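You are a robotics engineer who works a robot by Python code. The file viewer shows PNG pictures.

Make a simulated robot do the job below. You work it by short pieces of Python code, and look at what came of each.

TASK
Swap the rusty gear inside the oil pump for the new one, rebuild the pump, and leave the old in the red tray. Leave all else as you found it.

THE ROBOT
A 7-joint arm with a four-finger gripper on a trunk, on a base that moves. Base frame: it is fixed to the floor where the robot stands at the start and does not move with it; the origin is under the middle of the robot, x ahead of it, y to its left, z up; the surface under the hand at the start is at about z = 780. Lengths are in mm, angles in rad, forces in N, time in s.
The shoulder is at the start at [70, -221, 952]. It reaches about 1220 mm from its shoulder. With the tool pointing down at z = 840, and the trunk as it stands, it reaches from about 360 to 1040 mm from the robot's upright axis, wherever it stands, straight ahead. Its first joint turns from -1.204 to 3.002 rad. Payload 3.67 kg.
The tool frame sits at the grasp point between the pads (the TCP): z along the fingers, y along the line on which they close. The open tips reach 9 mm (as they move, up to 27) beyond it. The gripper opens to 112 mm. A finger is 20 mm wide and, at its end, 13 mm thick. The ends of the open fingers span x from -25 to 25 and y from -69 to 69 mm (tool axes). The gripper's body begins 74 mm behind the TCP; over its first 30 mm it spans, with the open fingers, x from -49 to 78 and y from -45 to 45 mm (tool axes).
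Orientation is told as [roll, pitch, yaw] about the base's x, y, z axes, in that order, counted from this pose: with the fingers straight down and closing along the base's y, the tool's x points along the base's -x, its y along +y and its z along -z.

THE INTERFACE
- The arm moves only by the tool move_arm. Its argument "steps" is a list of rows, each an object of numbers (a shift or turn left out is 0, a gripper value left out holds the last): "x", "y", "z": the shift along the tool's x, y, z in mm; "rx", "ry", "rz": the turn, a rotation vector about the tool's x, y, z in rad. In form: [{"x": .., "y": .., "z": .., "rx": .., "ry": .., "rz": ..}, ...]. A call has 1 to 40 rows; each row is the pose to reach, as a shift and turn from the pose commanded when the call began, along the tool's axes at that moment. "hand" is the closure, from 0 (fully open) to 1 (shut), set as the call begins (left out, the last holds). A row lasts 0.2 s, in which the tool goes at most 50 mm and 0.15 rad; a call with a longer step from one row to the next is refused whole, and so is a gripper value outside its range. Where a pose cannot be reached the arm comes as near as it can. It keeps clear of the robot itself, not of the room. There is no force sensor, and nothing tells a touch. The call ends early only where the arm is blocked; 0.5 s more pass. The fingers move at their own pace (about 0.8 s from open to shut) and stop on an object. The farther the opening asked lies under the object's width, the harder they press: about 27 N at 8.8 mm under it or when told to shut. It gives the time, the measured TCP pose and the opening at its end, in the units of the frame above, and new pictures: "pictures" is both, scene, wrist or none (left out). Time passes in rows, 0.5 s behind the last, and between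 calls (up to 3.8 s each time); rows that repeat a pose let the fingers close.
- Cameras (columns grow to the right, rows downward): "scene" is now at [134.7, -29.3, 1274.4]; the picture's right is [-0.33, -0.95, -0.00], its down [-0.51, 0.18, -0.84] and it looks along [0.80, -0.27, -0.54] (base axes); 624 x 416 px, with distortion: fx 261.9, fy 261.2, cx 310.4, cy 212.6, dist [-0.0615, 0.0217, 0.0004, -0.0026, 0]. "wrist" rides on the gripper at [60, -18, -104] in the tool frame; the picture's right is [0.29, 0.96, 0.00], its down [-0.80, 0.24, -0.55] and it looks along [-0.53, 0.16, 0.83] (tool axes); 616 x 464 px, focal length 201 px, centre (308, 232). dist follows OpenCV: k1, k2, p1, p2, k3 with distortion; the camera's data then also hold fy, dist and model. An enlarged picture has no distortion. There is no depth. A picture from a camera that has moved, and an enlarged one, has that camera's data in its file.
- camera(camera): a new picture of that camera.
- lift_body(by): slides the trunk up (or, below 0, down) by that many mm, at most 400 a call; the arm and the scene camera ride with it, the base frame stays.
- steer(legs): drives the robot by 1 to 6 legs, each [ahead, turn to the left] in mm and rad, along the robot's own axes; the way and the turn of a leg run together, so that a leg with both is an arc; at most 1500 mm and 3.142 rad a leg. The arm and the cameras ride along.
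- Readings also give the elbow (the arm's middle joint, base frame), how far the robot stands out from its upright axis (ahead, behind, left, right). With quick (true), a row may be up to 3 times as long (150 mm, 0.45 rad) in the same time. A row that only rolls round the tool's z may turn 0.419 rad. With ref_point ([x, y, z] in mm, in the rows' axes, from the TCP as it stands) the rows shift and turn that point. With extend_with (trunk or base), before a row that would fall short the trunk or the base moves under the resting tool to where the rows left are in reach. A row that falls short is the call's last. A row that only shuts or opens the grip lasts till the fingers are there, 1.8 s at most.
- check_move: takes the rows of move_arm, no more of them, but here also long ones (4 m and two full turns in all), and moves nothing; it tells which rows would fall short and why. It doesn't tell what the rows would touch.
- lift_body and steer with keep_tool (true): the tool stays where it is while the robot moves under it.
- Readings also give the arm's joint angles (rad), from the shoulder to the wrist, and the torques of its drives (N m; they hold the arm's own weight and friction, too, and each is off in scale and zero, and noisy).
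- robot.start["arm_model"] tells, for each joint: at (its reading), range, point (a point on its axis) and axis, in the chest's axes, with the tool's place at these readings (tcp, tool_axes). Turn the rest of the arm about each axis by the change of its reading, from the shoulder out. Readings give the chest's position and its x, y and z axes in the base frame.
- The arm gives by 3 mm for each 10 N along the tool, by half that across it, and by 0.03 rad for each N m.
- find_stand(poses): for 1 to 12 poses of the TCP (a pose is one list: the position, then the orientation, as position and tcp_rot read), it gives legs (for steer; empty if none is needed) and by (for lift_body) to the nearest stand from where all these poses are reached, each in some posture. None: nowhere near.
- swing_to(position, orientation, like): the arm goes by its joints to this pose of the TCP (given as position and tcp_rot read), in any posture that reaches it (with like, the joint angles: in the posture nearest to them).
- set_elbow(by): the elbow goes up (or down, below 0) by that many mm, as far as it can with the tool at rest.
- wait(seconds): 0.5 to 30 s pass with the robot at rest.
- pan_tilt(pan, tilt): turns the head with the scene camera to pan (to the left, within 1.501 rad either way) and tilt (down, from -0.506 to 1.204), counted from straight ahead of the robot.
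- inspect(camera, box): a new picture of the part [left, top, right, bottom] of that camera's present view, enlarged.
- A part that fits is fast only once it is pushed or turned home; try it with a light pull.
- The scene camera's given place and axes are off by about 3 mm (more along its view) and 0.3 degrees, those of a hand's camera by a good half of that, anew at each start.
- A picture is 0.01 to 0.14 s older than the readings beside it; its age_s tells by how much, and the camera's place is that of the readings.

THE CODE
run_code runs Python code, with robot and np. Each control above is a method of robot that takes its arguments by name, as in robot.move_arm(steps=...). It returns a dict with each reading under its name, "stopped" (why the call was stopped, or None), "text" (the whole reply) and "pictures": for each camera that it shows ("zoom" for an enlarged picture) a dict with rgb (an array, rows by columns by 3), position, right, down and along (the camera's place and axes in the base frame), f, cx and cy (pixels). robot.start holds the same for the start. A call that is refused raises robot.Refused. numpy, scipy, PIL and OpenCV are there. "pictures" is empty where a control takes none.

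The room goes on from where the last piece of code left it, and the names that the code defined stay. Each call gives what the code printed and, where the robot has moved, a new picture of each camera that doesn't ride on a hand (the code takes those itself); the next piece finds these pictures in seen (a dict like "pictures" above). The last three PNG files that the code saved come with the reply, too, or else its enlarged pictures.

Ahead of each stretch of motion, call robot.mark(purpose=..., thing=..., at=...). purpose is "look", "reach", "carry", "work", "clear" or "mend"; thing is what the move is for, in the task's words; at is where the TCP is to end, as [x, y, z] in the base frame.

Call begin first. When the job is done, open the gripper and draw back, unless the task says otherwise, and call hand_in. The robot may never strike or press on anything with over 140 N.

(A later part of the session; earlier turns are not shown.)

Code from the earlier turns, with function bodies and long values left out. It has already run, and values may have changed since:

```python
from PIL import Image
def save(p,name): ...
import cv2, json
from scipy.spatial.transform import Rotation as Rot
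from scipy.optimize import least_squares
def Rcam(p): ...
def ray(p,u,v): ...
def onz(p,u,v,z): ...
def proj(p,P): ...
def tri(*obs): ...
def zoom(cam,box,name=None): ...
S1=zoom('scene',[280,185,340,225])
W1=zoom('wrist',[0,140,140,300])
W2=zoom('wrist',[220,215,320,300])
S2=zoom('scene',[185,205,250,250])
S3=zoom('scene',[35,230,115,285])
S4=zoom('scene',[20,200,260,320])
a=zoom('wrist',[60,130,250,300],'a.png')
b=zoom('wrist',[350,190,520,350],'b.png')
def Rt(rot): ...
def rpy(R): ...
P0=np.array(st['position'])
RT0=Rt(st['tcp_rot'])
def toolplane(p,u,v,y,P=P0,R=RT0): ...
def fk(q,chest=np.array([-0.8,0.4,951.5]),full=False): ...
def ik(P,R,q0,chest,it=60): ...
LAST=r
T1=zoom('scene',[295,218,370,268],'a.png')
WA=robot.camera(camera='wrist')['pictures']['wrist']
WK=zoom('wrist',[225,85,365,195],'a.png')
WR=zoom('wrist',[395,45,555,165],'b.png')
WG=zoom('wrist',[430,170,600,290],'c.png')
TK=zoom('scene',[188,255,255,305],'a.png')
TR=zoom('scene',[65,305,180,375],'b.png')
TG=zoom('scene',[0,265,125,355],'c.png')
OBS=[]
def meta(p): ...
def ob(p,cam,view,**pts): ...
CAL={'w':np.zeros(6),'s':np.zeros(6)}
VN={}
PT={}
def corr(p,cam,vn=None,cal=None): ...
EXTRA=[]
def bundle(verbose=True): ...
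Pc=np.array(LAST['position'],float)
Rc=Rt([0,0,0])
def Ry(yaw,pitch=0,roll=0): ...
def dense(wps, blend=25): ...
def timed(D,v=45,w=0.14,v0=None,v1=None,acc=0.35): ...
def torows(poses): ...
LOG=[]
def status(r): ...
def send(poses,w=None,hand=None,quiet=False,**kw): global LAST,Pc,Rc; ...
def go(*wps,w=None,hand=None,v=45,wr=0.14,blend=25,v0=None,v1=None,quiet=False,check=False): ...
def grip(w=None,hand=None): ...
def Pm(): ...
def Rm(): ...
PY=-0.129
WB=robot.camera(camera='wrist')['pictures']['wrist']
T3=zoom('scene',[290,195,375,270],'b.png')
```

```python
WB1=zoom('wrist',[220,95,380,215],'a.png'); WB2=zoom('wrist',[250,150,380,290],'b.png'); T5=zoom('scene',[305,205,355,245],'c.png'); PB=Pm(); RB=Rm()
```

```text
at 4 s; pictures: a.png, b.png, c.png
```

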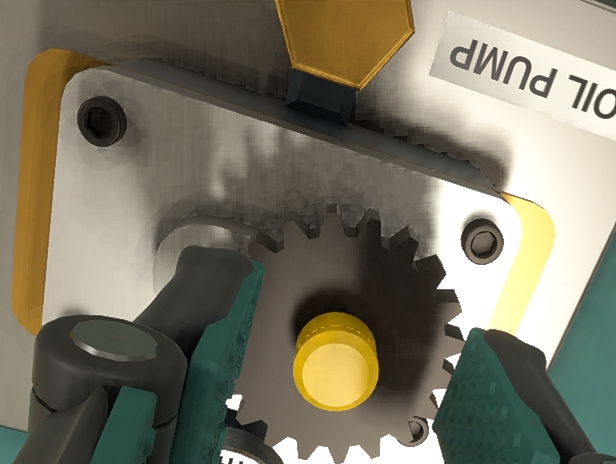

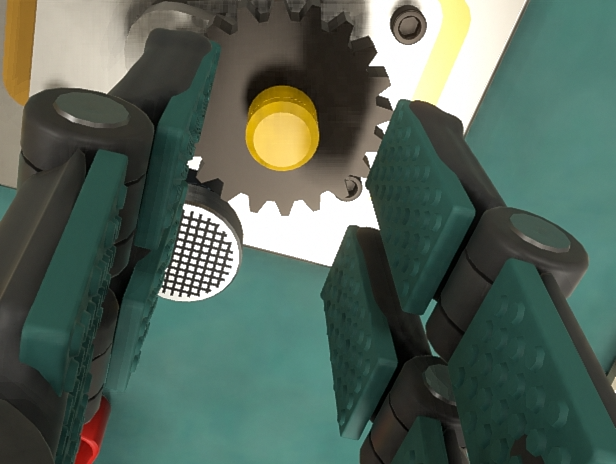

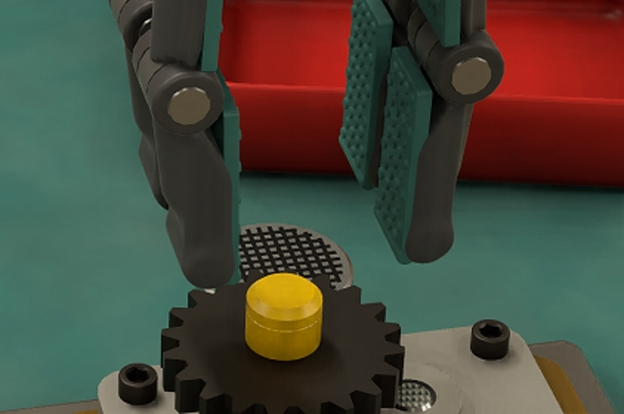

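```python
ob(WB1,'w','w2',cap=(335,375),FL=(483,244),FR=(99,122))
ob(T3,'s','s1',cap=(282,210),FL=(229,327),BL=(204,254),FR=(428,300),BR=(392,232))
WB3=zoom('wrist',[440,160,560,255],'a.png'); WB4=zoom('wrist',[270,60,350,125],'b.png')
bundle()
def tp(p,cam,u,v,y,P,R): return toolplane(corr(p,cam),u,v,y,P,R)
for u,v in [(402,100),(366,186),(348,227),(321,294)]: print('w+',tp(WB2,'w',u,v,17.7,PB,RB))
for u,v in [(404,264),(375,208),(366,189),(340,141)]: print('s-',tp(T5,'s',u,v,-17.7,PB,RB))
def totool(p,P=None,R=None):
    P=Pm() if P is None else P; R=Rm() if R is None else R
    q=dict(p); q['position']=R.T@(p['position']-P)
    for k in ('right','down','along'): q[k]=R.T@p[k]
    return q
q=totool(corr(WB2,'w')); print(q['position'])
print(proj(q,[[25,-17.7,26],[-25,-17.7,26],[25,17.7,26],[5,17.7,26],[-5,17.7,26],[-25,17.7,26]]))
```

```text
cost 8.552921202058485 w [ 0.7  -0.3   0.38] [ 1.   -1.11  1.63] s [ 3.39 -2.51  0.57] [ 4.54 -0.83 -5.13]
s0 [-0.02  0.02 -0.  ] [-0.21 -0.25  0.14]
s1 [ 0.05 -0.05  0.01] [ 0.36  0.22 -0.29]
w0 [-0.1  -0.04  0.01] [ 0.19 -0.32 -0.25]
w1 [ 0.09  0.11 -0.01] [-0.14  0.14  0.39]
w2 [ 0.04 -0.08  0.01] [0.06 0.05 0.04]
BL [ 834.87 -211.97  853.15]
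BR [ 822.16 -303.14  853.89]
FL [ 781.92 -204.89  854.08]
FR [ 770.11 -296.12  854.2 ]
cap [ 803.8  -237.42  895.23]
gtop [797.42 374.11 853.7 ]
h1 [728.44 155.62 803.5 ]
h2 [726.45 197.72 803.48]
h3 [724.34 239.5  803.43]
h4 [722.41 281.27 803.83]
hexp [ 739.51 -245.61  851.66]
k5 [825.78  15.59 804.3 ]
kshort [868.71  50.51 802.12]
ktip [778.28  13.41 802.03]
ring1 [902.71 452.88 805.12]
rk1 [717.44 136.92 803.03]
rk2 [741.45 138.38 802.93]
rk3 [709.74 298.64 803.58]
rk4 [733.39 299.43 803.96]
[]
w+ [22.7  17.7  26.08]
w+ [ 2.47 17.7  26.97]
w+ [-8.86 17.7  28.13]
w+ [-28.35  17.7   28.14]
s- [ 31.55 -17.7   20.57]
s- [  8.79 -17.7   21.07]
s- [  1.35 -17.7   20.84]
s- [-20.68 -17.7   21.87]
[  59.32  -17.37 -103.5 ]
[[232.16  36.5 ]
 [178.92 251.94]
 [406.48  89.22]
 [370.61 177.75]
 [354.61 217.23]
 [325.84 288.23]]
at 4 s; pictures: a.png, b.png
```

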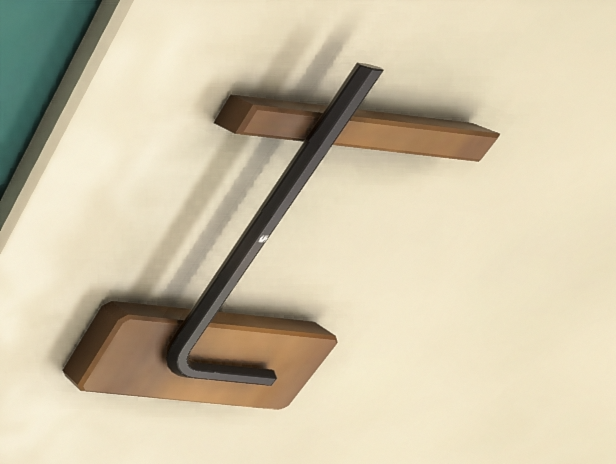

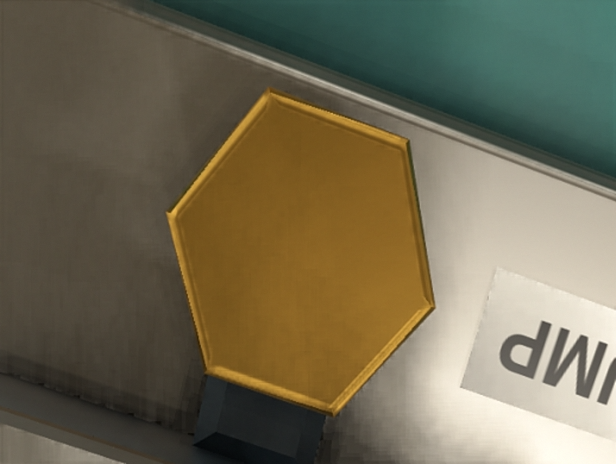

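```python
TOBS=[]  # (meta in tool frame, cam, view, width, side, xi, u, v)
def tob(p,cam,view,P,R,w,side,lst):
    for xi,(u,v) in lst.items(): TOBS.append((meta(totool(p,P,R)),cam,view,w,side,xi,u,v))
tob(a,'w','w0',P0,RT0,111.8,-1,{0:(470,57),1:(468,152),2:(466,195),3:(464,266)})
tob(b,'w','w0',P0,RT0,111.8,1,{0:(221,50),1:(176,122),2:(153,159),3:(117,217)})
tob(WB2,'w','w2',PB,RB,35.4,1,{0:(402,100),1:(366,186),2:(348,227),3:(321,294)})
tob(WB2,'w','w2',PB,RB,35.4,-1,{0:(220,42)})
tob(T5,'s','s1',PB,RB,35.4,-1,{0:(404,264),1:(375,208),2:(366,189),3:(340,141)})
ob(WB3,'w','w2',ktip=(370,67),kshort=(274,377),k5=(263,239))
ob(WB4,'w','w2',hexp=(301,255))
FING={}
def bundle(verbose=True,show=None):
    views=sorted({o[2] for o in OBS}); names=sorted({o[3] for o in OBS})
    names=[n for n in names if len({o[2] for o in OBS if o[3]==n})>1]
    obs=[o for o in OBS if o[3] in names]; ws=sorted({o[3] for o in TOBS})
    X0=np.array([tri(*[(corr(o[0],o[1]),o[4],o[5]) for o in obs if o[3]==n])[0] for n in names])
    Rs=[Rcam(o[0]) for o in obs]; dirs=[Rs[i].T@ray(o[0],o[4],o[5])[1] for i,o in enumerate(obs)]
    Rs2=[Rcam(o[0]) for o in TOBS]; dirs2=[Rs2[i].T@ray(o[0],o[6],o[7])[1] for i,o in enumerate(TOBS)]
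    nv=6*len(views); ne=2+len(ws)
    x0=np.r_[CAL['w'],CAL['s'],np.zeros(nv),9.6,0.3,[20.]*len(ws),X0.ravel()]
    def f(x):
        cal={'w':x[:6],'s':x[6:12]}; vn=x[12:12+nv].reshape(-1,6); ex=x[12+nv:12+nv+ne]; X=x[12+nv+ne:].reshape(-1,3); res=[]; Rk={}
        for i,o in enumerate(obs):
            k=o[2]
            if k not in Rk:
                c=cal[o[1]]+vn[views.index(k)]; Rk[k]=(c[:3],Rot.from_rotvec(c[3:]).as_matrix())
            t,Rr=Rk[k]; v=Rr.T@(Rs[i].T@(X[names.index(o[3])]-o[0]['position'])-t); d=dirs[i]
            res+=list((v[:2]/v[2]-d[:2]/d[2])*o[0]['f']/1.5)
        Rq={c:(cal[c][:3],Rot.from_rotvec(cal[c][3:]).as_matrix()) for c in cal}
        for i,o in enumerate(TOBS):
            Xp=np.array([[15+ex[0],15-ex[0],-15+ex[0],-15-ex[0]][o[5]],o[4]*(o[3]/2+ex[1]),ex[2+ws.index(o[3])]])
            t,Rr=Rq[o[1]]; v=Rr.T@(Rs2[i].T@(Xp-o[0]['position'])-t); d=dirs2[i]
            res+=list((v[:2]/v[2]-d[:2]/d[2])*o[0]['f']/(2.5 if o[1]=='w' else 4))
        res+=list(cal['w']/np.array([1.7]*3+[0.003]*3))+list(cal['s']/np.array([3,3,4]+[0.005]*3))+list((vn/np.array([0.35]*3+[0.001]*3)).ravel())
        for g in EXTRA: res+=list(g(cal,dict(zip(names,X))))
        return np.array(res)
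    s=least_squares(f,x0,x_scale='jac',loss='soft_l1'); x=s.x
    CAL['w']=x[:6].copy(); CAL['s']=x[6:12].copy(); ex=x[12+nv:12+nv+ne]; FING.update(hw=ex[0],e=ex[1],**{str(w):z for w,z in zip(ws,ex[2:])})
    for i,k in enumerate(views): VN[k]=x[12+6*i:18+6*i]
    for n,X in zip(names,x[12+nv+ne:].reshape(-1,3)): PT[n]=X
    if verbose:
        print('cost',s.cost,'w',CAL['w'][:3],CAL['w'][3:]*1000,'s',CAL['s'][:3],CAL['s'][3:]*1000); print(FING)
        for k in views: print(k,VN[k][:3],VN[k][3:]*1000)
        for n in (show or names): print(n,PT[n])
        rr=s.fun[:2*len(obs)].reshape(-1,2)*1.5
        print([(o[2],o[3],np.round(e,1)) for o,e in zip(obs,rr) if np.abs(e).max()>2.5])
        print('fingers',np.round(s.fun[2*len(obs):2*len(obs)+2*len(TOBS)],1))
bundle()
```

```text
cost 15.559027605080201 w [ 2.73 -1.01  0.08] [ 1.71 -2.32  0.88] s [ 2.3  -2.11 -0.78] [ 4.85 -0.91 -7.1 ]
{'hw': np.float64(9.79680190607286), 'e': np.float64(0.7261819337423693), '35.4': np.float64(24.69574409407294), '111.8': np.float64(8.245726390092852)}
s0 [ 0.01  0.05 -0.02] [-0.37 -0.14  0.17]
s1 [0.03 0.02 0.01] [ 0.02  0.15 -0.31]
w0 [-0.12  0.05  0.03] [ 0.01 -0.28 -0.75]
w1 [ 0.14 -0.07 -0.12] [0.28 0.42 0.59]
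w2 [-0.01  0.1   0.08] [-0.27 -0.49  0.56]
BL [ 833.77 -210.45  853.6 ]
BR [ 821.11 -301.58  854.54]
FL [ 780.92 -203.48  854.45]
FR [ 769.04 -294.51  854.89]
cap [ 802.7  -235.86  895.72]
gtop [795.77 375.5  853.15]
h1 [726.78 156.77 803.65]
h2 [724.79 198.86 803.51]
h3 [722.67 240.65 803.32]
h4 [720.73 282.44 803.6 ]
hexp [ 738.96 -244.59  851.78]
k5 [823.77  16.97 804.93]
kshort [865.76  51.79 803.58]
ktip [776.58  14.73 802.43]
ring1 [901.09 454.4  804.3 ]
rk1 [715.8  138.09 803.22]
rk2 [739.77 139.55 803.11]
rk3 [708.06 299.81 803.31]
rk4 [731.7  300.62 803.66]
[('w0', 'cap', array([0.7, 2.5]))]
fingers [ 0.6  0.6 -0.1  0.1  0.   0.2 -0.3  0.4  0.3 -0.4 -0.2  0.3  0.3 -0.6  0.1 -0.4 -0.5 -0.8 -0.  -0.6  0.6 -0.6  0.2  0.4 -0.8  0.5 -0.7 -0.9  0.5  0.8 -0.4
 -0.7  0.5 -0.1]
at 4 s; pictures: none, as the robot has not moved
```

```python
def pumpfit():
    A=np.array([PT[k][:2] for k in ('FL','BL','FR','BR')]); c=A.mean(0)
    ey=(A[0]+A[1]-A[2]-A[3])/2; ex=(A[1]+A[3]-A[0]-A[2])/2
    return c,np.arctan2(-ey[0],ey[1]),np.arctan2(ex[1],ex[0]),np.linalg.norm(ex),np.linalg.norm(ey)
print(pumpfit())
PC,PY=pumpfit()[0],pumpfit()[1]
def pw(x,y,z): 
    c,s=np.cos(PY),np.sin(PY); return np.array([PC[0]+c*x-s*y,PC[1]+s*x+c*y,z])
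def wp(P):
    c,s=np.cos(PY),np.sin(PY); d=np.array(P[:2])-PC; return np.array([c*d[0]+s*d[1],-s*d[0]+c*d[1],P[2]])
def circ(C,r,n=48,R=np.eye(3)):
    t=np.linspace(0,2*np.pi,n+1); return np.array(C,float)+(R@np.stack([r*np.cos(t),r*np.sin(t),0*t])).T
def draw(p,curves,name,scale=2,col=(0,255,255)):
    im=cv2.resize(p['rgb'],None,fx=scale,fy=scale,interpolation=cv2.INTER_CUBIC).copy()
    for c in curves:
        uv=(proj(p,c)+0.5)*scale-0.5
        if len(uv)==1: cv2.drawMarker(im,tuple(int(round(k)) for k in uv[0]),(255,0,255),cv2.MARKER_CROSS,10,1)
        else: cv2.polylines(im,[np.round(uv*16).astype(np.int32)],False,col,1,cv2.LINE_AA,4)
    Image.fromarray(im).save(name)
print(wp(PT['cap']),wp(PT['hexp']))
def onplane(p,u,v,P,n):
    o,d=ray(p,u,v); return o+d*((np.array(P)-o)@n)/(d@n)
t1=corr(T1,'s',VN['s1']); w1=corr(WB1,'w',VN['w2'])
ex=pw(1,0,0)-pw(0,0,0); ey=pw(0,1,0)-pw(0,0,0)
print('cover corner pts',[wp(onz(w1,u,v,848.5)) for u,v in [(300,130),(53,200),(510,290)]])
print('gasket pts',[wp(onz(w1,u,v,838.5)) for u,v in [(20,180),(540,280),(75,52),(520,197)]])
print('front face',[wp(onplane(t1,u,v,pw(-34,0,0),ex)) for u,v in [(250,331),(251,360),(251,366)]])
cv=[circ(pw(0,16.5,z),r) for z,r in [(895.7,7),(893.7,9),(880.7,9),(880.7,30),(872.7,30)]]
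cv+=[circ(pw(sx*26,sy*46,z),5) for sx in(-1,1) for sy in(-1,1) for z in (854.4,848.4)]
draw(t1,cv,'a.png'); draw(w1,cv,'b.png')
```

```text
(array([ 801.21, -252.51]), np.float64(-0.1338666014919081), np.float64(-0.1330815909200189), np.float64(52.92704675751916), np.float64(91.90134715018382))
[ -0.74  16.69 895.72] [-62.75  -0.46 851.78]
cover corner pts [array([-36.94,  -2.86, 848.5 ]), array([ -5.12, -55.81, 848.5 ]), array([-17.18,  58.27, 848.5 ])]
gasket pts [array([ -4.71, -66.92, 838.5 ]), array([-19.79,  67.8 , 838.5 ]), array([-36.23, -56.8 , 838.5 ]), array([-37.29,  54.13, 838.5 ])]
front face [array([-34.  ,  28.91, 846.9 ]), array([-34.  ,  28.17, 835.34]), array([-34.  ,  28.08, 832.93])]
at 4 s; pictures: a.png, b.png
```

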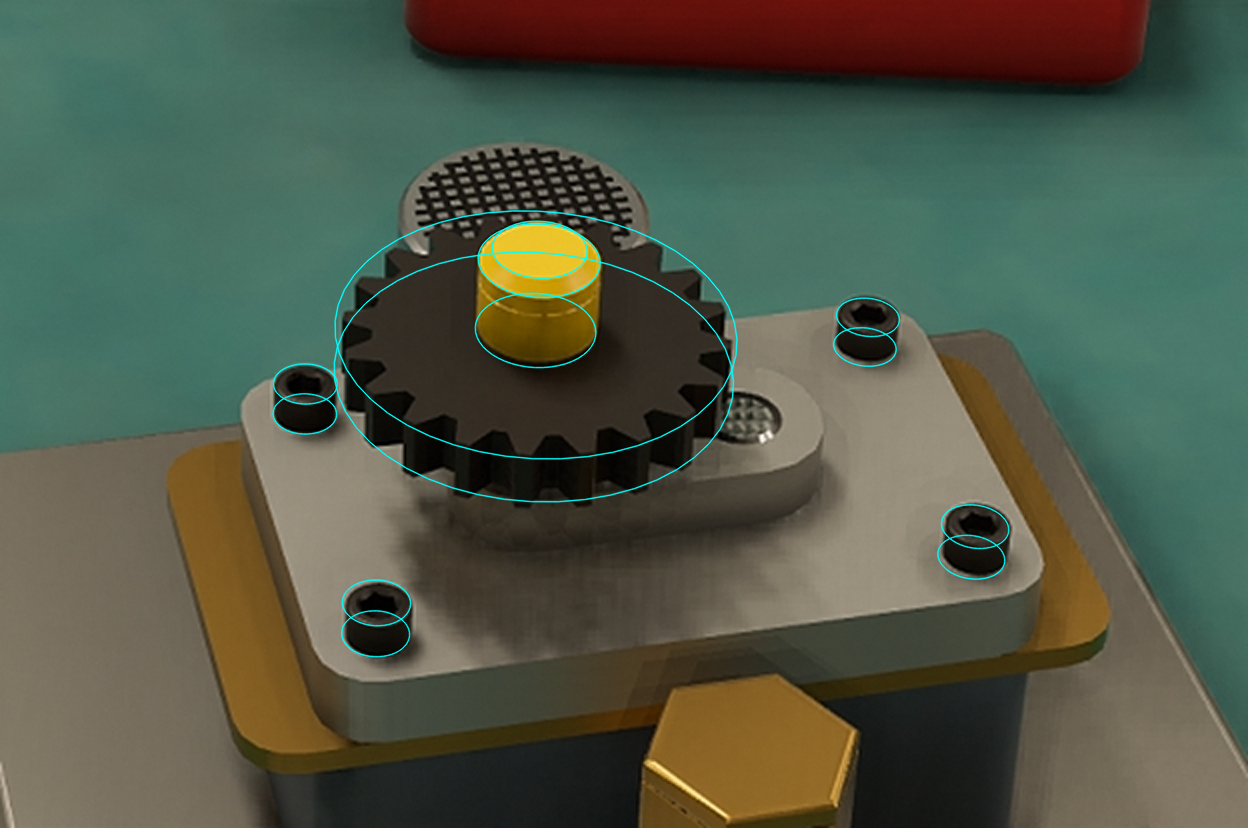

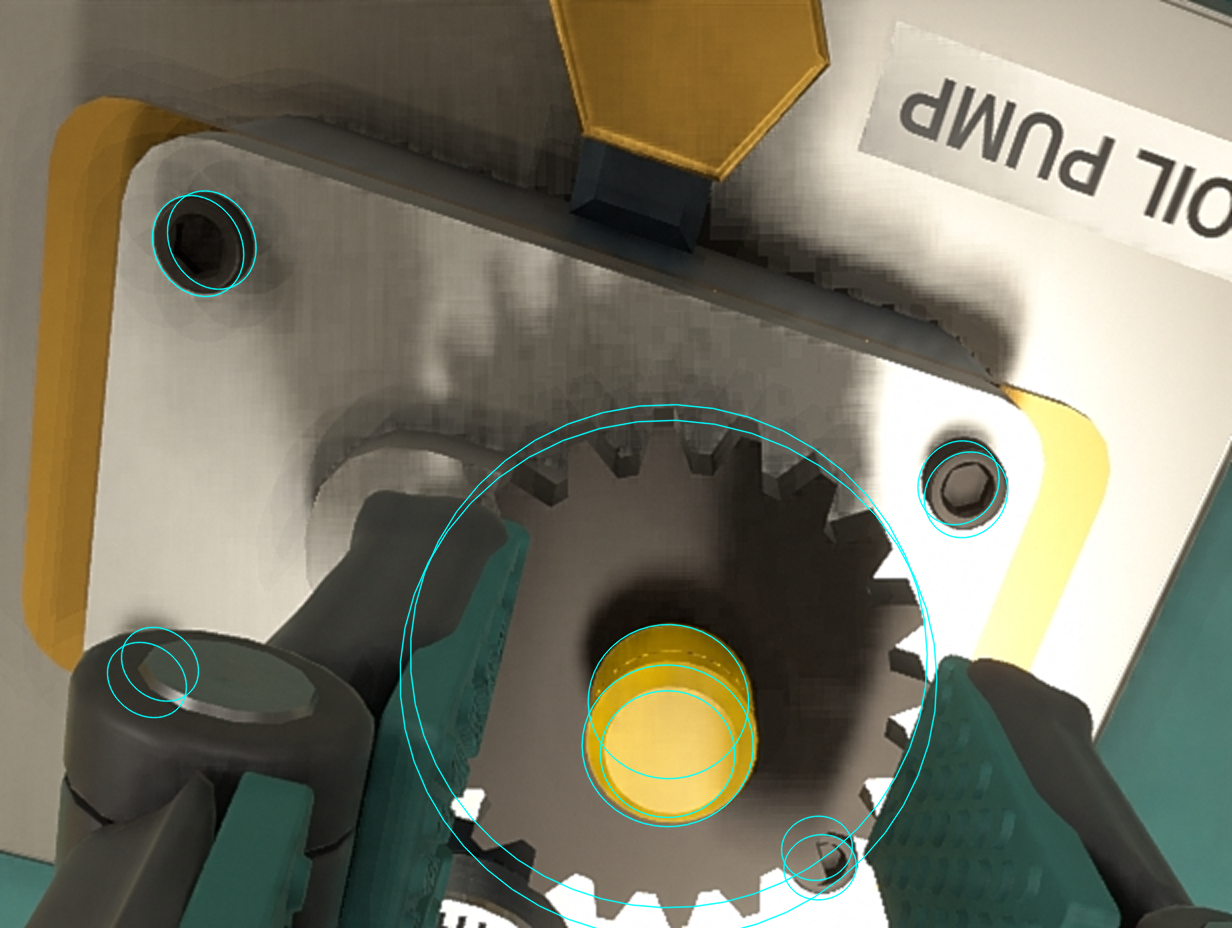

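```python
robot.mark(purpose='reach',thing='yellow cap',at=[802.8,-235.9,910])
go(([802.8,-235.2,910.6],Ry(PY)),v=20)
grip(hand=1)
T6=zoom('scene',[300,205,360,255],'a.png'); W6=zoom('wrist',[250,150,380,280],'b.png')
```

```text
t 5.7 P [ 802.3 -236.2  908.8] rot [-0.001, 0.004, -0.128] w 35.4 | err [-0.5 -1.  -1.8] [-0.47  4.1   5.87] | stop None
   q [2.878, 0.182, 0.091, 2.103, -0.278, -0.81, 0.365] tau [28.55, -4.99, 3.7, -12.85, -0.1, 0.1, 0.02]
t 6.2 P [ 802.4 -236.3  908.6] rot [-0.001, 0.003, -0.138] w 14.4 | err [-0.4 -1.1 -2. ] [-0.58  3.11 -4.13] | stop None
   q [2.878, 0.18, 0.089, 2.103, -0.274, -0.81, 0.37] tau [27.73, -4.47, 3.98, -13.19, -0.14, -0.03, 0.03]
at 6 s; pictures: scene, a.png, b.png
```

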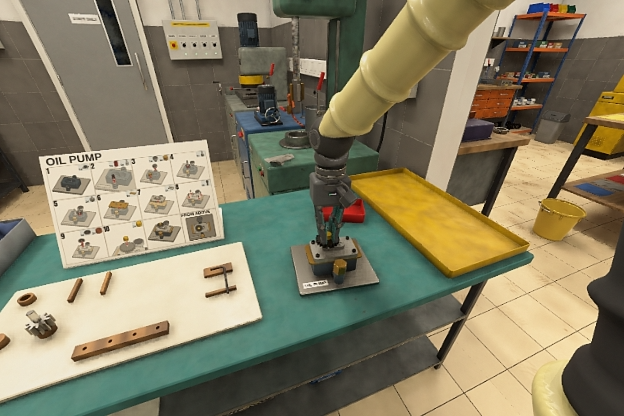

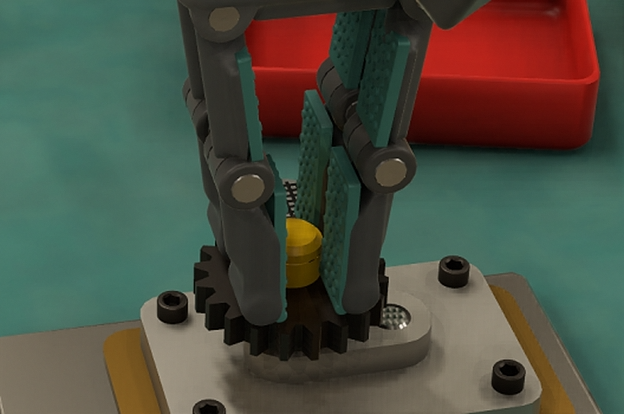

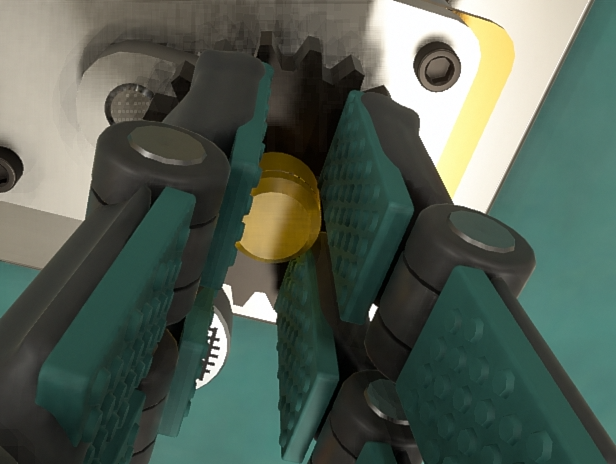

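```python
robot.mark(purpose='work',thing='yellow cap',at=[802.5,-236,917])
go(Pc+[0,0,8],v=3)
T7=zoom('scene',[300,205,360,255],'a.png'); W7=zoom('wrist',[250,150,380,280],'b.png')
```

```text
t 7.7 P [ 801.8 -235.2  917.7] rot [-0.001, 0.003, -0.138] w 14.4 | err [-1.   0.  -0.9] [-0.58  3.11 -4.13] | stop None
   q [2.89, 0.18, 0.091, 2.096, -0.271, -0.827, 0.368] tau [27.95, -6.2, 4.05, -12.94, 0.03, 0.04, -0.03]
at 8 s; pictures: scene, a.png, b.png
```

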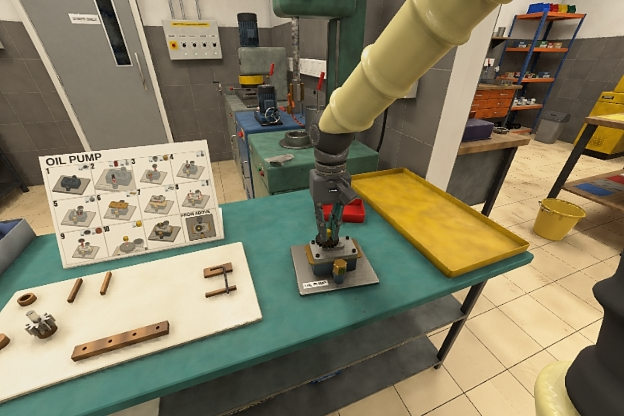

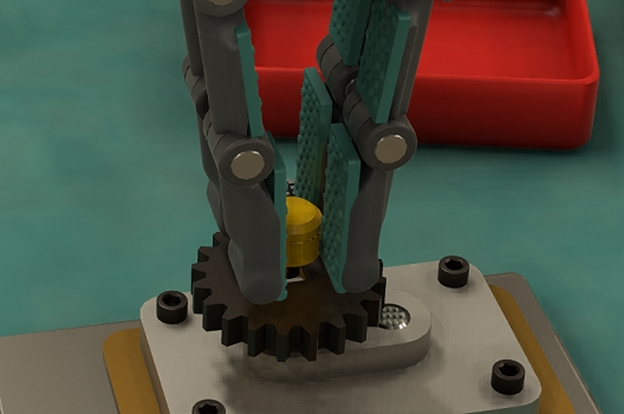

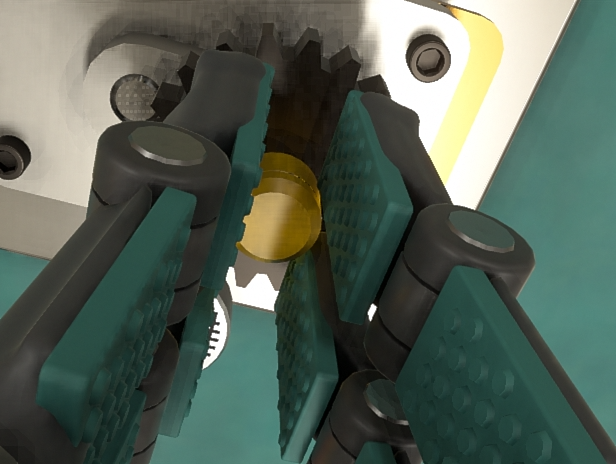

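```python
tr=corr(TR,'s',VN['s1']); wr=corr(WR,'w',VN['w1']); tk=corr(TK,'s',VN['s1']); wk=corr(WK,'w',VN['w1']); wb3=corr(WB3,'w',VN['w2']); w2=corr(W2,'w',VN['w0']); tg=corr(TG,'s',VN['s1']); wg=corr(WG,'w',VN['w1']); s3=corr(S3,'s',VN['s0'])
def vert(p,u,v,xy):
    o,d=ray(p,u,v); t=((np.array(xy[:2])-o[:2])@d[:2])/(d[:2]@d[:2]); return o+t*d
print(vert(tr,562,172,PT['rk1']),vert(tr,50,330,PT['rk3']),vert(wr,25,188,PT['rk2']),vert(wr,67,88,PT['rk1']))
A=tri((tk,431,246),(wk,193,104),(wb3,239,134)); print(A)
A=tri((tk,180,314),(wk,438,172),(wb3,482,160)); print(A)
print('rest bottom',tri((tk,437,284),(wb3,232,96),(w2,185,124)))
print('mat corner',tri((corr(WA,'w',VN['w1']),232,223),(corr(seen['scene'],'s',VN['s1']),241,242),(corr(WB,'w',VN['w2']),407,263)))
print('rails',tri((tg,329,165),(wg,201,244)),tri((tg,481,126),(wg,75,215)))
print([onz(tg,u,v,801) for u,v in [(329,165),(350,160),(379,63),(395,61),(481,126),(501,123),(516,32),(532,30)]])
```

```text
[715.61 138.51 789.52] [707.98 299.89 789.32] [739.37 139.42 789.14] [715.59 137.97 790.23]
(array([798.37,  -3.96, 799.39]), [0.43, 0.18, 0.3])
(array([794.82,  65.57, 799.3 ]), [0.28, 0.29, 0.13])
rest bottom (array([791.03,  -4.27, 791.24]), [0.35, 0.02, 0.36])
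mat corner (array([961.88, -33.32, 790.49]), [8.35, 6.01, 13.77])
rails (array([866.36, 364.53, 800.14]), [0.35, 0.35]) (array([869.7 , 300.59, 800.74]), [0.05, 0.05])
[array([865.01, 363.4 , 801.  ]), array([865.32, 354.87, 801.  ]), array([936.98, 367.43, 801.  ]), array([935.96, 359.78, 801.  ]), array([869.46, 300.46, 801.  ]), array([868.47, 291.39, 801.  ]), array([940.29, 304.24, 801.  ]), array([939.24, 296.22, 801.  ])]
at 8 s; pictures: none, as the robot has not moved
```

```python
MZ=789.5
robot.mark(purpose='carry',thing='yellow cap',at=[915,110,817.5])
go([802.8,-235.2,950],[915,110,880],[915,110,818.6],blend=[22,35],v1=4)
T8=zoom('scene',[295,215,365,265],'a.png'); W8=zoom('wrist',[250,150,380,280],'b.png'); T9=zoom('scene',[135,245,205,295],'c.png')
```

```text
t 10.6 P [914.1 109.7 816.9] rot [-0.003, 0.002, -0.138] w 14.4 | err [-0.9 -0.3 -1.7] [-2.7   2.39 -4.13] | stop None
   q [2.51, -0.225, 0.443, 1.66, -0.124, -0.829, 0.709] tau [37.84, 13.52, 1.17, -13.38, -0.12, 0.3, -0.06]
at 11 s; pictures: scene, a.png, b.png, c.png
```

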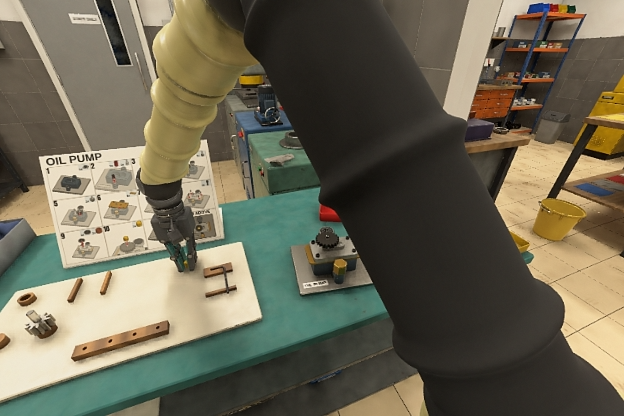

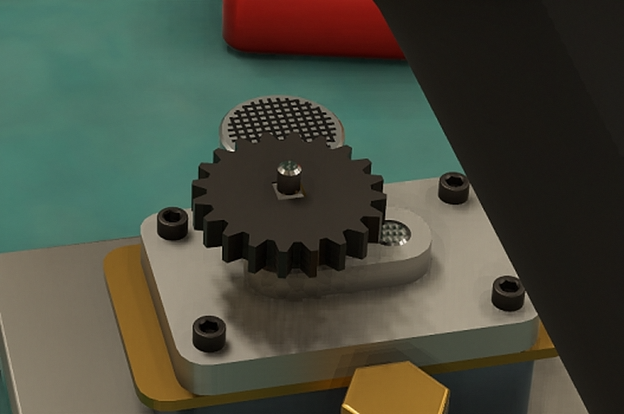

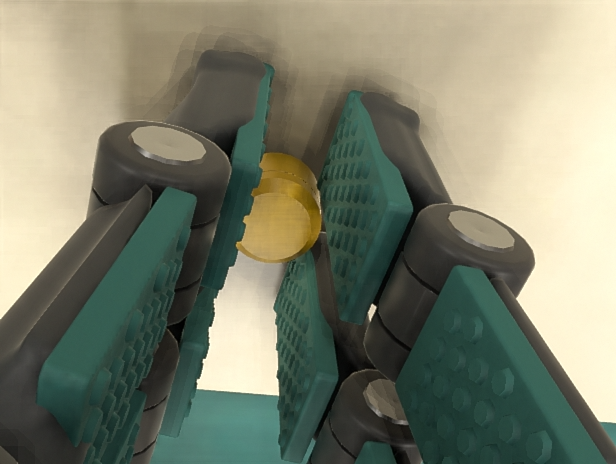

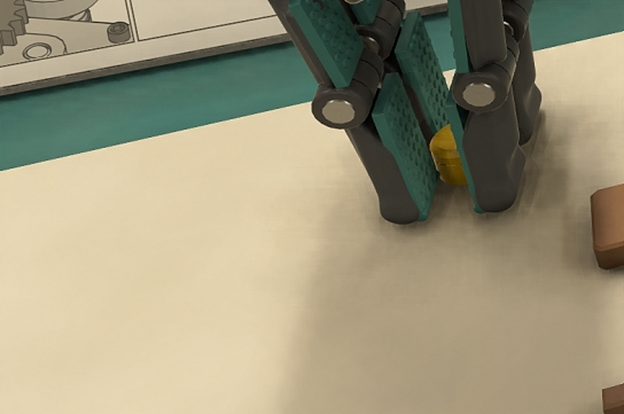

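```python
WC=robot.camera(camera='wrist')['pictures']['wrist']; WC1=zoom('wrist',[0,0,200,150]); PCAP=Pm(); RCAP=Rm()
robot.mark(purpose='clear',thing='yellow cap',at=[915,110,860])
grip(w=34)
go([915,110,850],v=35,v1=30,quiet=True)
robot.mark(purpose='reach',thing='sprocket',at=[802.8,-235.9,925])
go([915,100,900],[802.8,-235.2,945],[802.8,-235.2,926],w=78,v0=30,blend=[40,18])
T10=zoom('scene',[160,245,215,285],'a.png'); W10=zoom('wrist',[230,110,390,230],'b.png'); save(WC,'c.png')
```

```text
t 11.2 P [914.2 109.3 816.5] rot [-0.001, 0.002, -0.138] w 33.3 | err [-0.8 -0.7 -2.1] [-0.72  2.12 -4.13] | stop None
   q [2.51, -0.225, 0.443, 1.662, -0.124, -0.827, 0.709] tau [38.72, 13.17, 2.18, -12.93, 0.04, 0.39, 0.0]
t 15.5 P [ 801.7 -235.1  924.4] rot [-0.001, 0.002, -0.138] w 77.6 | err [-1.1  0.1 -1.6] [-0.72  2.12 -4.13] | stop None
   q [2.896, 0.236, 0.131, 2.094, -0.349, -0.857, 0.442] tau [27.32, -6.9, 4.72, -13.77, 0.04, 0.1, 0.04]
at 16 s; pictures: scene, a.png, b.png, c.png
```

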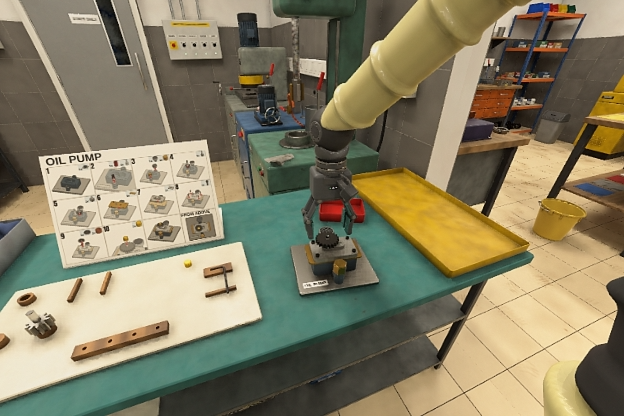

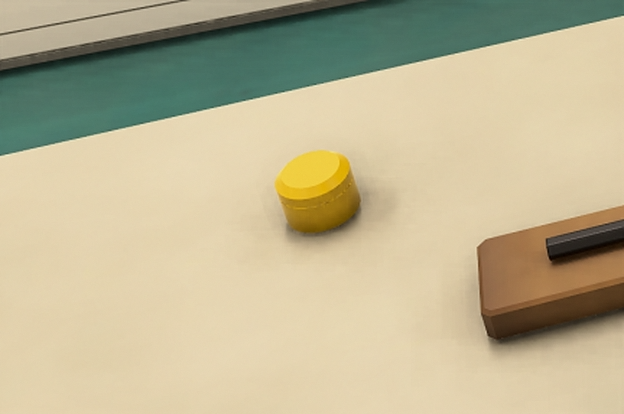

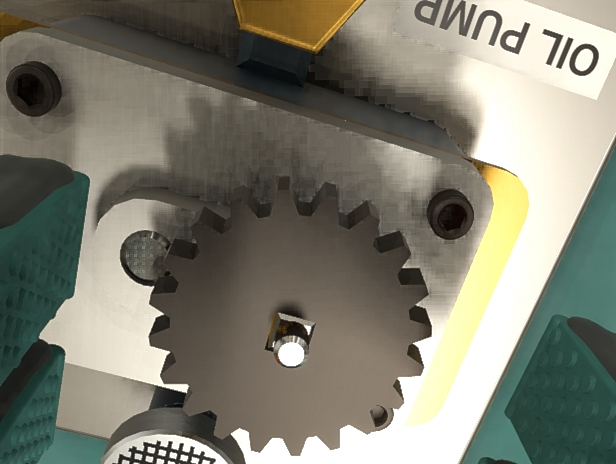

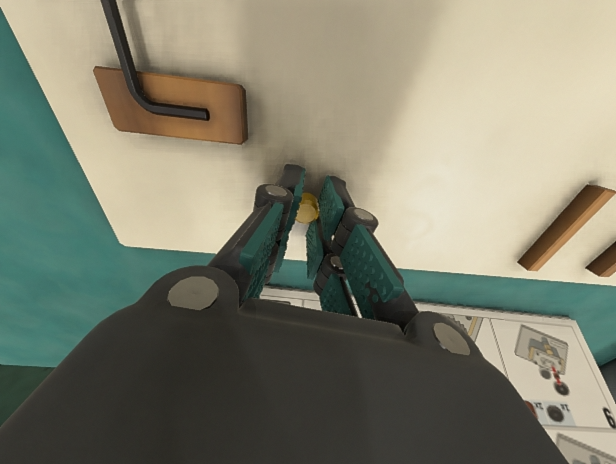

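```python
def boxaround(cam,P,half,p=None):
    p=p or robot.camera(camera=cam)['pictures'][cam]
    u,v=proj(corr(p,cam[0]),P)[0]; W,H=(616,464) if cam=='wrist' else (624,416)
    hw=half; hh=half*H/W
    u=min(max(u,hw),W-hw); v=min(max(v,hh),H-hh)
    return [int(u-hw),int(v-hh),int(u+hw),int(v+hh)]
def look(cam,P,half=40,name=None):
    z=zoom(cam,boxaround(cam,P,half),name); z['P']=Pm(); z['R']=Rm(); z['w']=LAST['gripper_width']; return z
def ortho(p,C,half,name=None,yaw=None,n=800,grid=5,gain=1.0,gamma=1.0,marks=(),R=None):
    # top view: picture up = +x of the frame, picture left = +y
    yaw=PY if yaw is None else yaw
    Rr=Rot.from_euler('z',yaw).as_matrix() if R is None else R
    s=np.linspace(half,-half,n); X,Y=np.meshgrid(s,s,indexing='ij')
    W=np.array(C,float)+np.stack([X.ravel(),Y.ravel(),0*X.ravel()],1)@Rr.T
    uv=proj(p,W).reshape(n,n,2).astype(np.float32)
    im=cv2.remap(p['rgb'],uv[...,0],uv[...,1],cv2.INTER_CUBIC)
    raw=im.copy()
    im=np.clip(255*(im/255.*gain)**gamma,0,255).astype(np.uint8)
    if name:
        px=lambda a:(half-a)/(2*half)*(n-1)
        if grid:
            for g in np.arange(-(half//grid)*grid,half+1e-6,grid):
                k=int(round(px(g))); cv2.line(im,(k,0),(k,10),(0,255,255),1); cv2.line(im,(0,k),(10,k),(0,255,255),1)
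                cv2.putText(im,'%g'%g,(k-8,22),0,0.38,(0,255,255),1); cv2.putText(im,'%g'%g,(12,k+4),0,0.38,(0,255,255),1)
            cv2.drawMarker(im,(n//2,n//2),(255,0,255),cv2.MARKER_CROSS,14,1)
        for c in marks:
            c=(np.array(c)-np.array(C))@Rr; cv2.polylines(im,[np.round(np.stack([px(c[:,1]),px(c[:,0])],1)*16).astype(np.int32)],False,(0,255,0),1,cv2.LINE_AA,4)
        Image.fromarray(im).save(name)
    return raw
W11=look('wrist',pw(0,16.5,882),50); W12=look('wrist',pw(-26,46,854),25); W13=look('wrist',pw(-26,-46,854),25)
ortho(corr(W11,'w'),pw(0,16.5,880.5),32,'a.png',gamma=0.7)
ortho(corr(W12,'w'),pw(-26,46,854.4),8,'b.png',grid=1,gamma=0.5,n=500)
ortho(corr(W13,'w'),pw(-26,-46,854.4),8,'c.png',grid=1,gamma=0.5,n=500);
```

```text
at 16 s; pictures: a.png, b.png, c.png
```

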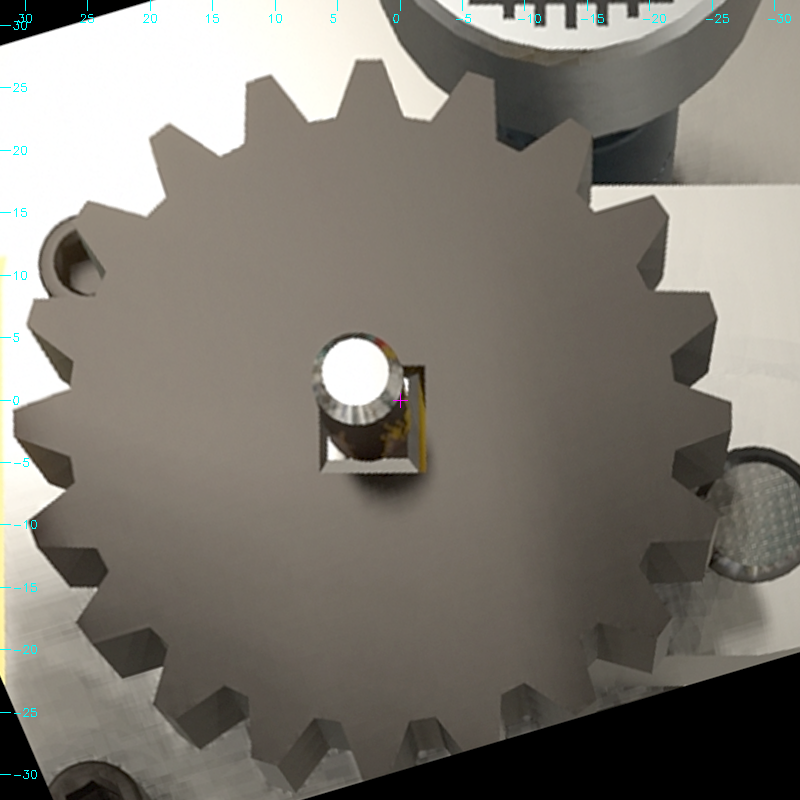

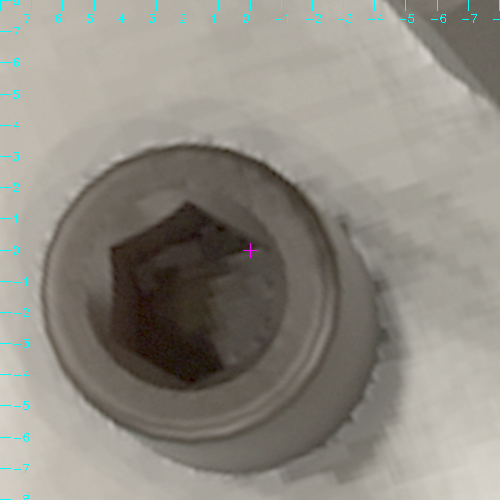

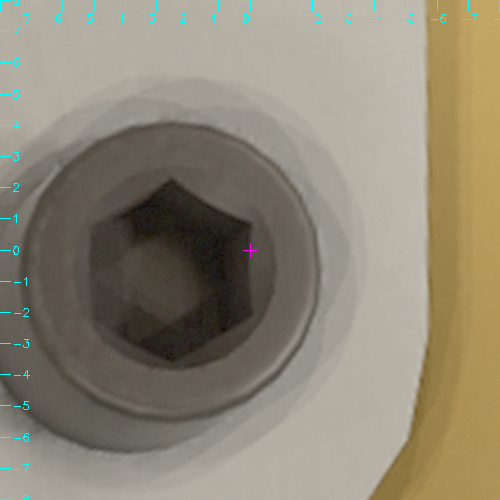

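```python
T11=zoom('scene',[295,218,370,268])
for n,p in dict(T1=T1,T3=T3,T6=T6,T7=T7,T8=T8,T11=T11).items(): print(n,p['position'],p['along']*1000,p['right']*1000)
ims=[ortho(corr(p,'s'),pw(-26,46,854.4),12,n=300) for p in (T1,T3,T8,T11)]
ims2=[ortho(corr(p,'s'),pw(-26,-46,854.4),12,n=300) for p in (T1,T3,T8,T11)]
im=np.vstack([np.hstack(ims),np.hstack(ims2)]).copy()
for i in range(4):
    for j in range(2): cv2.circle(im,(150+300*i,150+300*j),62,(0,255,255),1)
Image.fromarray(im).save('a.png')
for p in (WB1,W6,W7,W11): print(p['position'],p['right']*1000,p['along']*1000)
ims=[ortho(corr(p,'w'),pw(-26,46,854.4),12,n=300) for p in (WB1,W6,W7,W10)]
im=np.hstack(ims).copy()
for i in range(4): cv2.circle(im,(150+300*i,150),62,(0,255,255),1)
Image.fromarray(im).save('b.png')
print(LAST['text'])
```

```text
T1 [ 336.   -29.2 1274.4] [ 796.5 -273.9 -539.1] [-325.3 -945.6   -0.2]
T3 [ 335.7  -29.3 1274.5] [ 796.4 -273.9 -539.2] [-325.3 -945.6   -0.1]
T6 [ 335.9  -29.5 1274.5] [ 796.3 -273.8 -539.4] [-325.3 -945.6   -0.3]
T7 [ 335.7  -29.6 1274.5] [ 796.4 -273.8 -539.3] [-325.4 -945.6   -0.4]
T8 [ 335.5  -29.1 1274.4] [ 796.5 -273.9 -539.1] [-325.3 -945.6   -0.1]
T11 [ 335.9  -29.4 1274.2] [ 796.2 -273.9 -539.4] [-325.4 -945.6   -0.2]
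[ 742.5 -247.5 1048.5] [-162.6  986.7    0.8] [ 544.3   90.4 -834. ]
[ 741.2 -245.7 1012.9] [-153.8  988.1    0.6] [ 545.5   85.4 -833.8]
[ 740.  -245.3 1022.8] [-155.7  987.8   -0.6] [ 544.9   85.4 -834.2]
[ 739.5 -243.6 1027.7] [-155.1  987.9   -1.7] [ 547.2   84.6 -832.7]
t: 15.5
position: [801.7, -235.1, 924.4]
tcp_rot: [-0.001, 0.002, -0.138]
gripper_width: 77.6
joint angles: [2.896, 0.236, 0.131, 2.094, -0.349, -0.857, 0.442]
joint torques: [27.32, -6.9, 4.72, -13.77, 0.04, 0.1, 0.04]
elbow: [430.8, -338.3, 1433.8]
joints allow a turn about the tool's z of: [1.92, -4.189]
trunk travel left (down, up): [-400.0, 440.0]
robot x, y, heading: [203.8, -1.8, -0.002]
stands out: [665.0, 280.0, 300.0, 413.0]
chest position: [201.1, -0.3, 951.5]
chest axes: [[1.0, -0.0001, -0.0002], [0.0001, 1.0, 0.0003], [0.0002, -0.0003, 1.0]]
head pan, tilt: [-0.332, 0.569]
at 16 s; pictures: a.png, b.png
```

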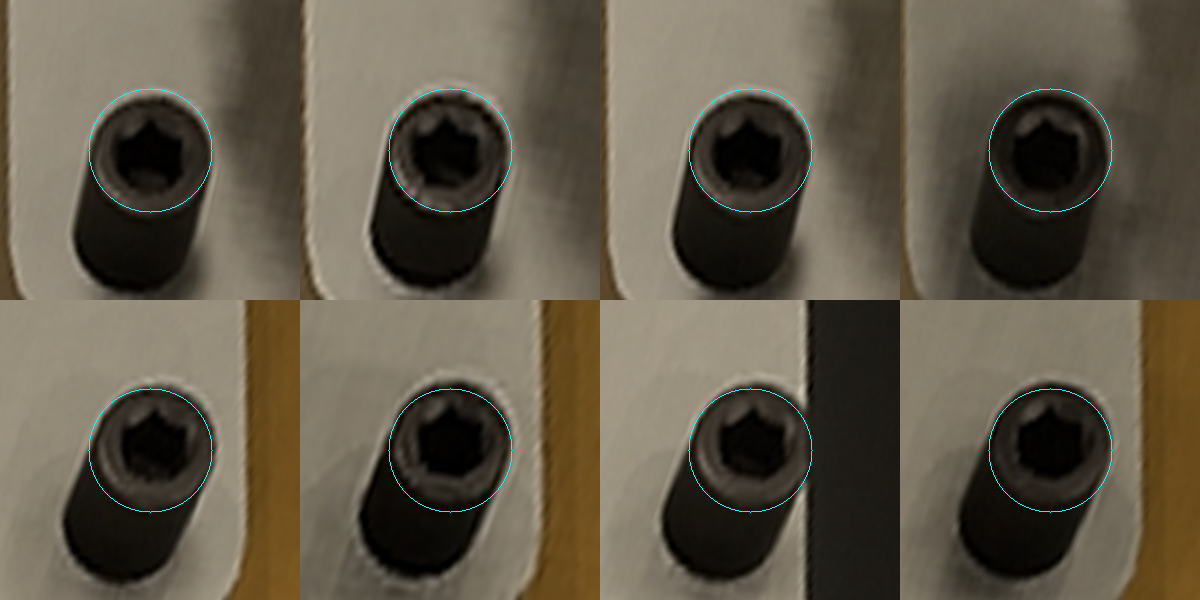

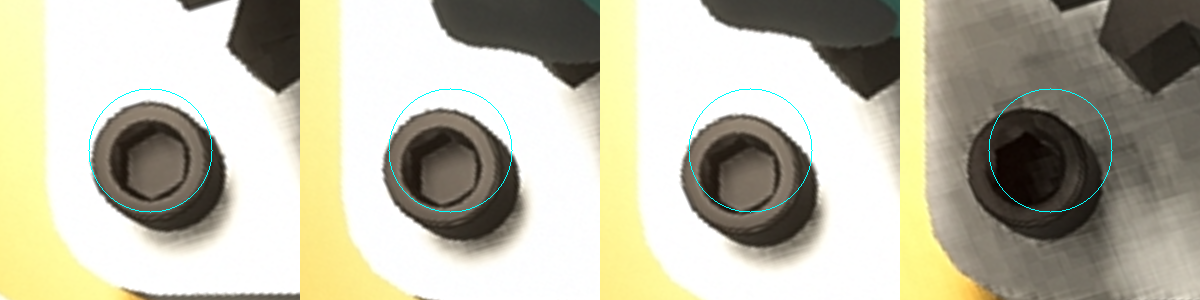

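```python
r=robot.camera(camera='wrist'); print(r['text']); print(r.keys()); p=r['pictures']['wrist']; print(meta(p))
for p,P,R in [(WA,np.array([835.2,54.4,968.5]),Rt([-0.001,0,0.001])),(WB,PB,RB),(WC,PCAP,RCAP),(W11,W11['P'],W11['R'])]:
    q=totool(p,P,R); print(q['position'],q['right']*1000,q['along']*1000)
for L in LOG:
    p,R=fk(np.array(L['joint angles']),np.array(L['chest position'])); print(p-np.array(L['position']),Rot.from_matrix(R@Rt(L['tcp_rot']).T).as_rotvec()*1000)
```

```text
taken
dict_keys(['stopped', 'text', 'taken', 'pictures'])
{'position': array([ 739.5, -243.6, 1027.7]), 'right': array([-0.16,  0.99, -0.  ]), 'down': array([0.82, 0.13, 0.55]), 'along': array([ 0.55,  0.08, -0.83]), 'f': 201.3, 'cx': 308.0, 'cy': 232.0, 'age_s': 0.094}
[  58.82  -19.14 -102.88] [288.64 957.49  -0.76] [-531.06  160.7   831.94]
[  59.08  -18.03 -103.98] [287.22 957.87   1.31] [-531.64  158.31  832.04]
[  58.72  -18.13 -105.43] [289.92 957.12  -0.69] [-530.36  161.23  832.26]
[  60.65  -17.08 -103.16] [289.52 957.17   1.32] [-532.02  159.9   831.48]
[-0.32  0.21 -1.03] [-1.99 -0.72  0.86]
[-0.57  0.43  0.04] [-0.83 -1.35 -0.44]
[-0.76  0.31  0.09] [-0.36  0.67  0.41]
[ 0.18 -0.6   0.08] [-1.33 -1.49  0.88]
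[ 0.02 -0.68  1.3 ] [ 0.26  0.29 -0.83]
[-0.56 -0.47  0.95] [-1.57  0.64 -0.65]
[-0.1  -0.56  0.15] [-1.4  -1.38  0.34]
[-0.69 -0.12  0.42] [-1.24 -3.29  2.56]
at 16 s; pictures: none, as the robot has not moved
```

```python
CW=np.array([60.,-18,-104]); _al=np.array([-0.5313,0.1594,0.8321]); _al/=np.linalg.norm(_al); _ri=np.array([18,60,0.])/np.hypot(18,60); RW=np.array([_ri,np.cross(_al,_ri),_al]).T
def setcam(p,pos,R):
    q=dict(p); q['position']=np.array(pos,float); q['right'],q['down'],q['along']=R.T; return q
def toolcam(p): return corr(setcam(p,CW,RW),'w')
def wcam(p,P,R,cal=True):
    q=setcam(p,P+R@CW,R@RW); return corr(q,'w') if cal else q
def avgpose(p,L):
    P1=np.array(L['position']);R1=Rt(L['tcp_rot']); R2=Rcam(p)@RW.T
    Ps=[P1]; Rs=[R1,R2]
    if 'joint angles' in L:
        P3,R3=fk(np.array(L['joint angles']),np.array(L['chest position'])); U,_,Vt=np.linalg.svd(R3); Ps.append(P3+[0.35,0.2,-0.25])
    R=Rot.from_matrix(Rs).mean().as_matrix(); Ps.append(np.array(p['position'])-R@CW)
    return np.mean(Ps,0),R
SPOS=np.array([335.8,-29.35,1274.4]); SR=Rcam(dict(right=[-.32533,-.9456,-.0002],down=[-0.5099,0.1755,-0.8421],along=[.7964,-.27387,-.53925]))
def scam(p,cal=True):
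    q=setcam(p,SPOS,SR); return corr(q,'s') if cal else q
VP={'w0':avgpose(W2,robot.start),'w1':avgpose(WK,dict(position=[835.2,54.4,968.5],tcp_rot=[-0.001,0,0.001])),'w2':avgpose(WB1,LOG[0]),'w3':avgpose(W6,LOG[2]),'w4':avgpose(WC,LOG[4]),'w5':avgpose(W11,LOG[-1])}
def fromortho(p,C,half,n,px,py,yaw=None):
    yaw=PY if yaw is None else yaw; Rr=Rot.from_euler('z',yaw).as_matrix()
    return np.array(C)+Rr@np.array([half-py*2*half/(n-1),half-px*2*half/(n-1),0])
def opx(p,C,half,n,px,py,yaw=None): return tuple(proj(p,fromortho(p,C,half,n,px,py,yaw))[0])
ob(W12,'w','w5',FL=opx(corr(W12,'w'),pw(-26,46,854.4),8,500,189,293)); ob(W13,'w','w5',FR=opx(corr(W13,'w'),pw(-26,-46,854.4),8,500,172,271))
ob(W11,'w','w5',pin=opx(corr(W11,'w'),pw(0,16.5,880.5),32,800,355,372)); ob(T8,'s','s1',pin=(289,166))
ob(W6,'w','w3',FL=opx(corr(W6,'w'),pw(-26,46,854.4),12,300,143,168))
ob(WC,'w','w4',kshort=(208,115))
OBS[:]=[o for o in OBS if not(o[2]=='w2' and o[3]=='FL')]; ob(WB1,'w','w2',FL=opx(corr(WB1,'w'),pw(-26,46,854.4),12,300,150,160))
def refresh():
    for i,o in enumerate(OBS):
        if o[1]=='w': OBS[i]=(meta(wcam(o[0],*VP[o[2]],cal=False)),)+o[1:]
        elif o[2]=='s1': OBS[i]=(meta(scam(o[0],cal=False)),)+o[1:]
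    for i,o in enumerate(TOBS):
        if o[1]=='w': TOBS[i]=(meta(setcam(o[0],CW,RW)),)+o[1:]
TOBS[:]=[o for o in TOBS if o[1]=='w']
tob(scam(T5,False),'s','s1',*VP['w2'],35.4,-1,{0:(404,264),1:(375,208),2:(366,189),3:(340,141)})
refresh(); bundle(); print(pumpfit())
```

```text
cost 19.321746066585348 w [ 1.87 -0.72  0.19] [ 0.02 -1.26  1.8 ] s [ 2.7  -2.12 -0.58] [ 4.61 -1.87 -4.95]
{'hw': np.float64(9.80865448800941), 'e': np.float64(0.6155485981109557), '35.4': np.float64(24.97602230013207), '111.8': np.float64(7.634555699238463)}
s0 [ 0.03  0.06 -0.03] [-0.43 -0.12  0.09]
s1 [ 0.01 -0.03  0.02] [ 0.28  0.1  -0.22]
w0 [-0.02  0.16  0.09] [-0.3   0.12 -0.63]
w1 [ 0.26 -0.08 -0.07] [0.24 0.66 0.52]
w2 [0.22 0.15 0.22] [-0.37 -0.32  0.71]
w3 [0.   0.26 0.06] [-0.31 -0.01  0.06]
w4 [-0.06 -0.08 -0.08] [ 0.1  -0.08  0.  ]
w5 [-0.65 -0.41 -0.19] [ 0.53 -0.54 -0.15]
BL [ 833.83 -210.15  853.5 ]
BR [ 821.25 -301.3   854.14]
FL [ 781.06 -203.13  854.32]
FR [ 769.33 -294.19  854.34]
cap [ 802.81 -235.73  895.48]
gtop [796.19 375.86 854.21]
h1 [727.07 157.21 804.14]
h2 [725.1  199.31 804.08]
h3 [723.03 241.12 804.02]
h4 [721.12 282.92 804.38]
hexp [ 739.14 -244.36  851.44]
k5 [824.05  17.32 805.21]
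kshort [866.33  52.26 803.75]
ktip [776.84  15.09 802.67]
pin [ 802.22 -235.45  890.26]
ring1 [901.68 454.91 805.51]
rk1 [716.09 138.53 803.72]
rk2 [740.07 139.98 803.61]
rk3 [708.46 300.31 804.11]
rk4 [732.11 301.12 804.47]
[]
fingers [ 0.3  0.3 -0.3 -0.  -0.2  0.1 -0.5  0.5  0.3 -0.5 -0.3  0.3  0.2 -0.6 -0.1 -0.4 -0.4 -0.5  0.  -0.4  0.7 -0.5  0.3  0.3  0.   1.1 -0.7 -0.8  0.5  0.9 -0.4
 -0.6  0.5  0.1]
(array([ 801.37, -252.2 ]), np.float64(-0.13261838186065228), np.float64(-0.13421477035646714), np.float64(52.81822039794765), np.float64(91.91177036767822))
at 16 s; pictures: none, as the robot has not moved
```

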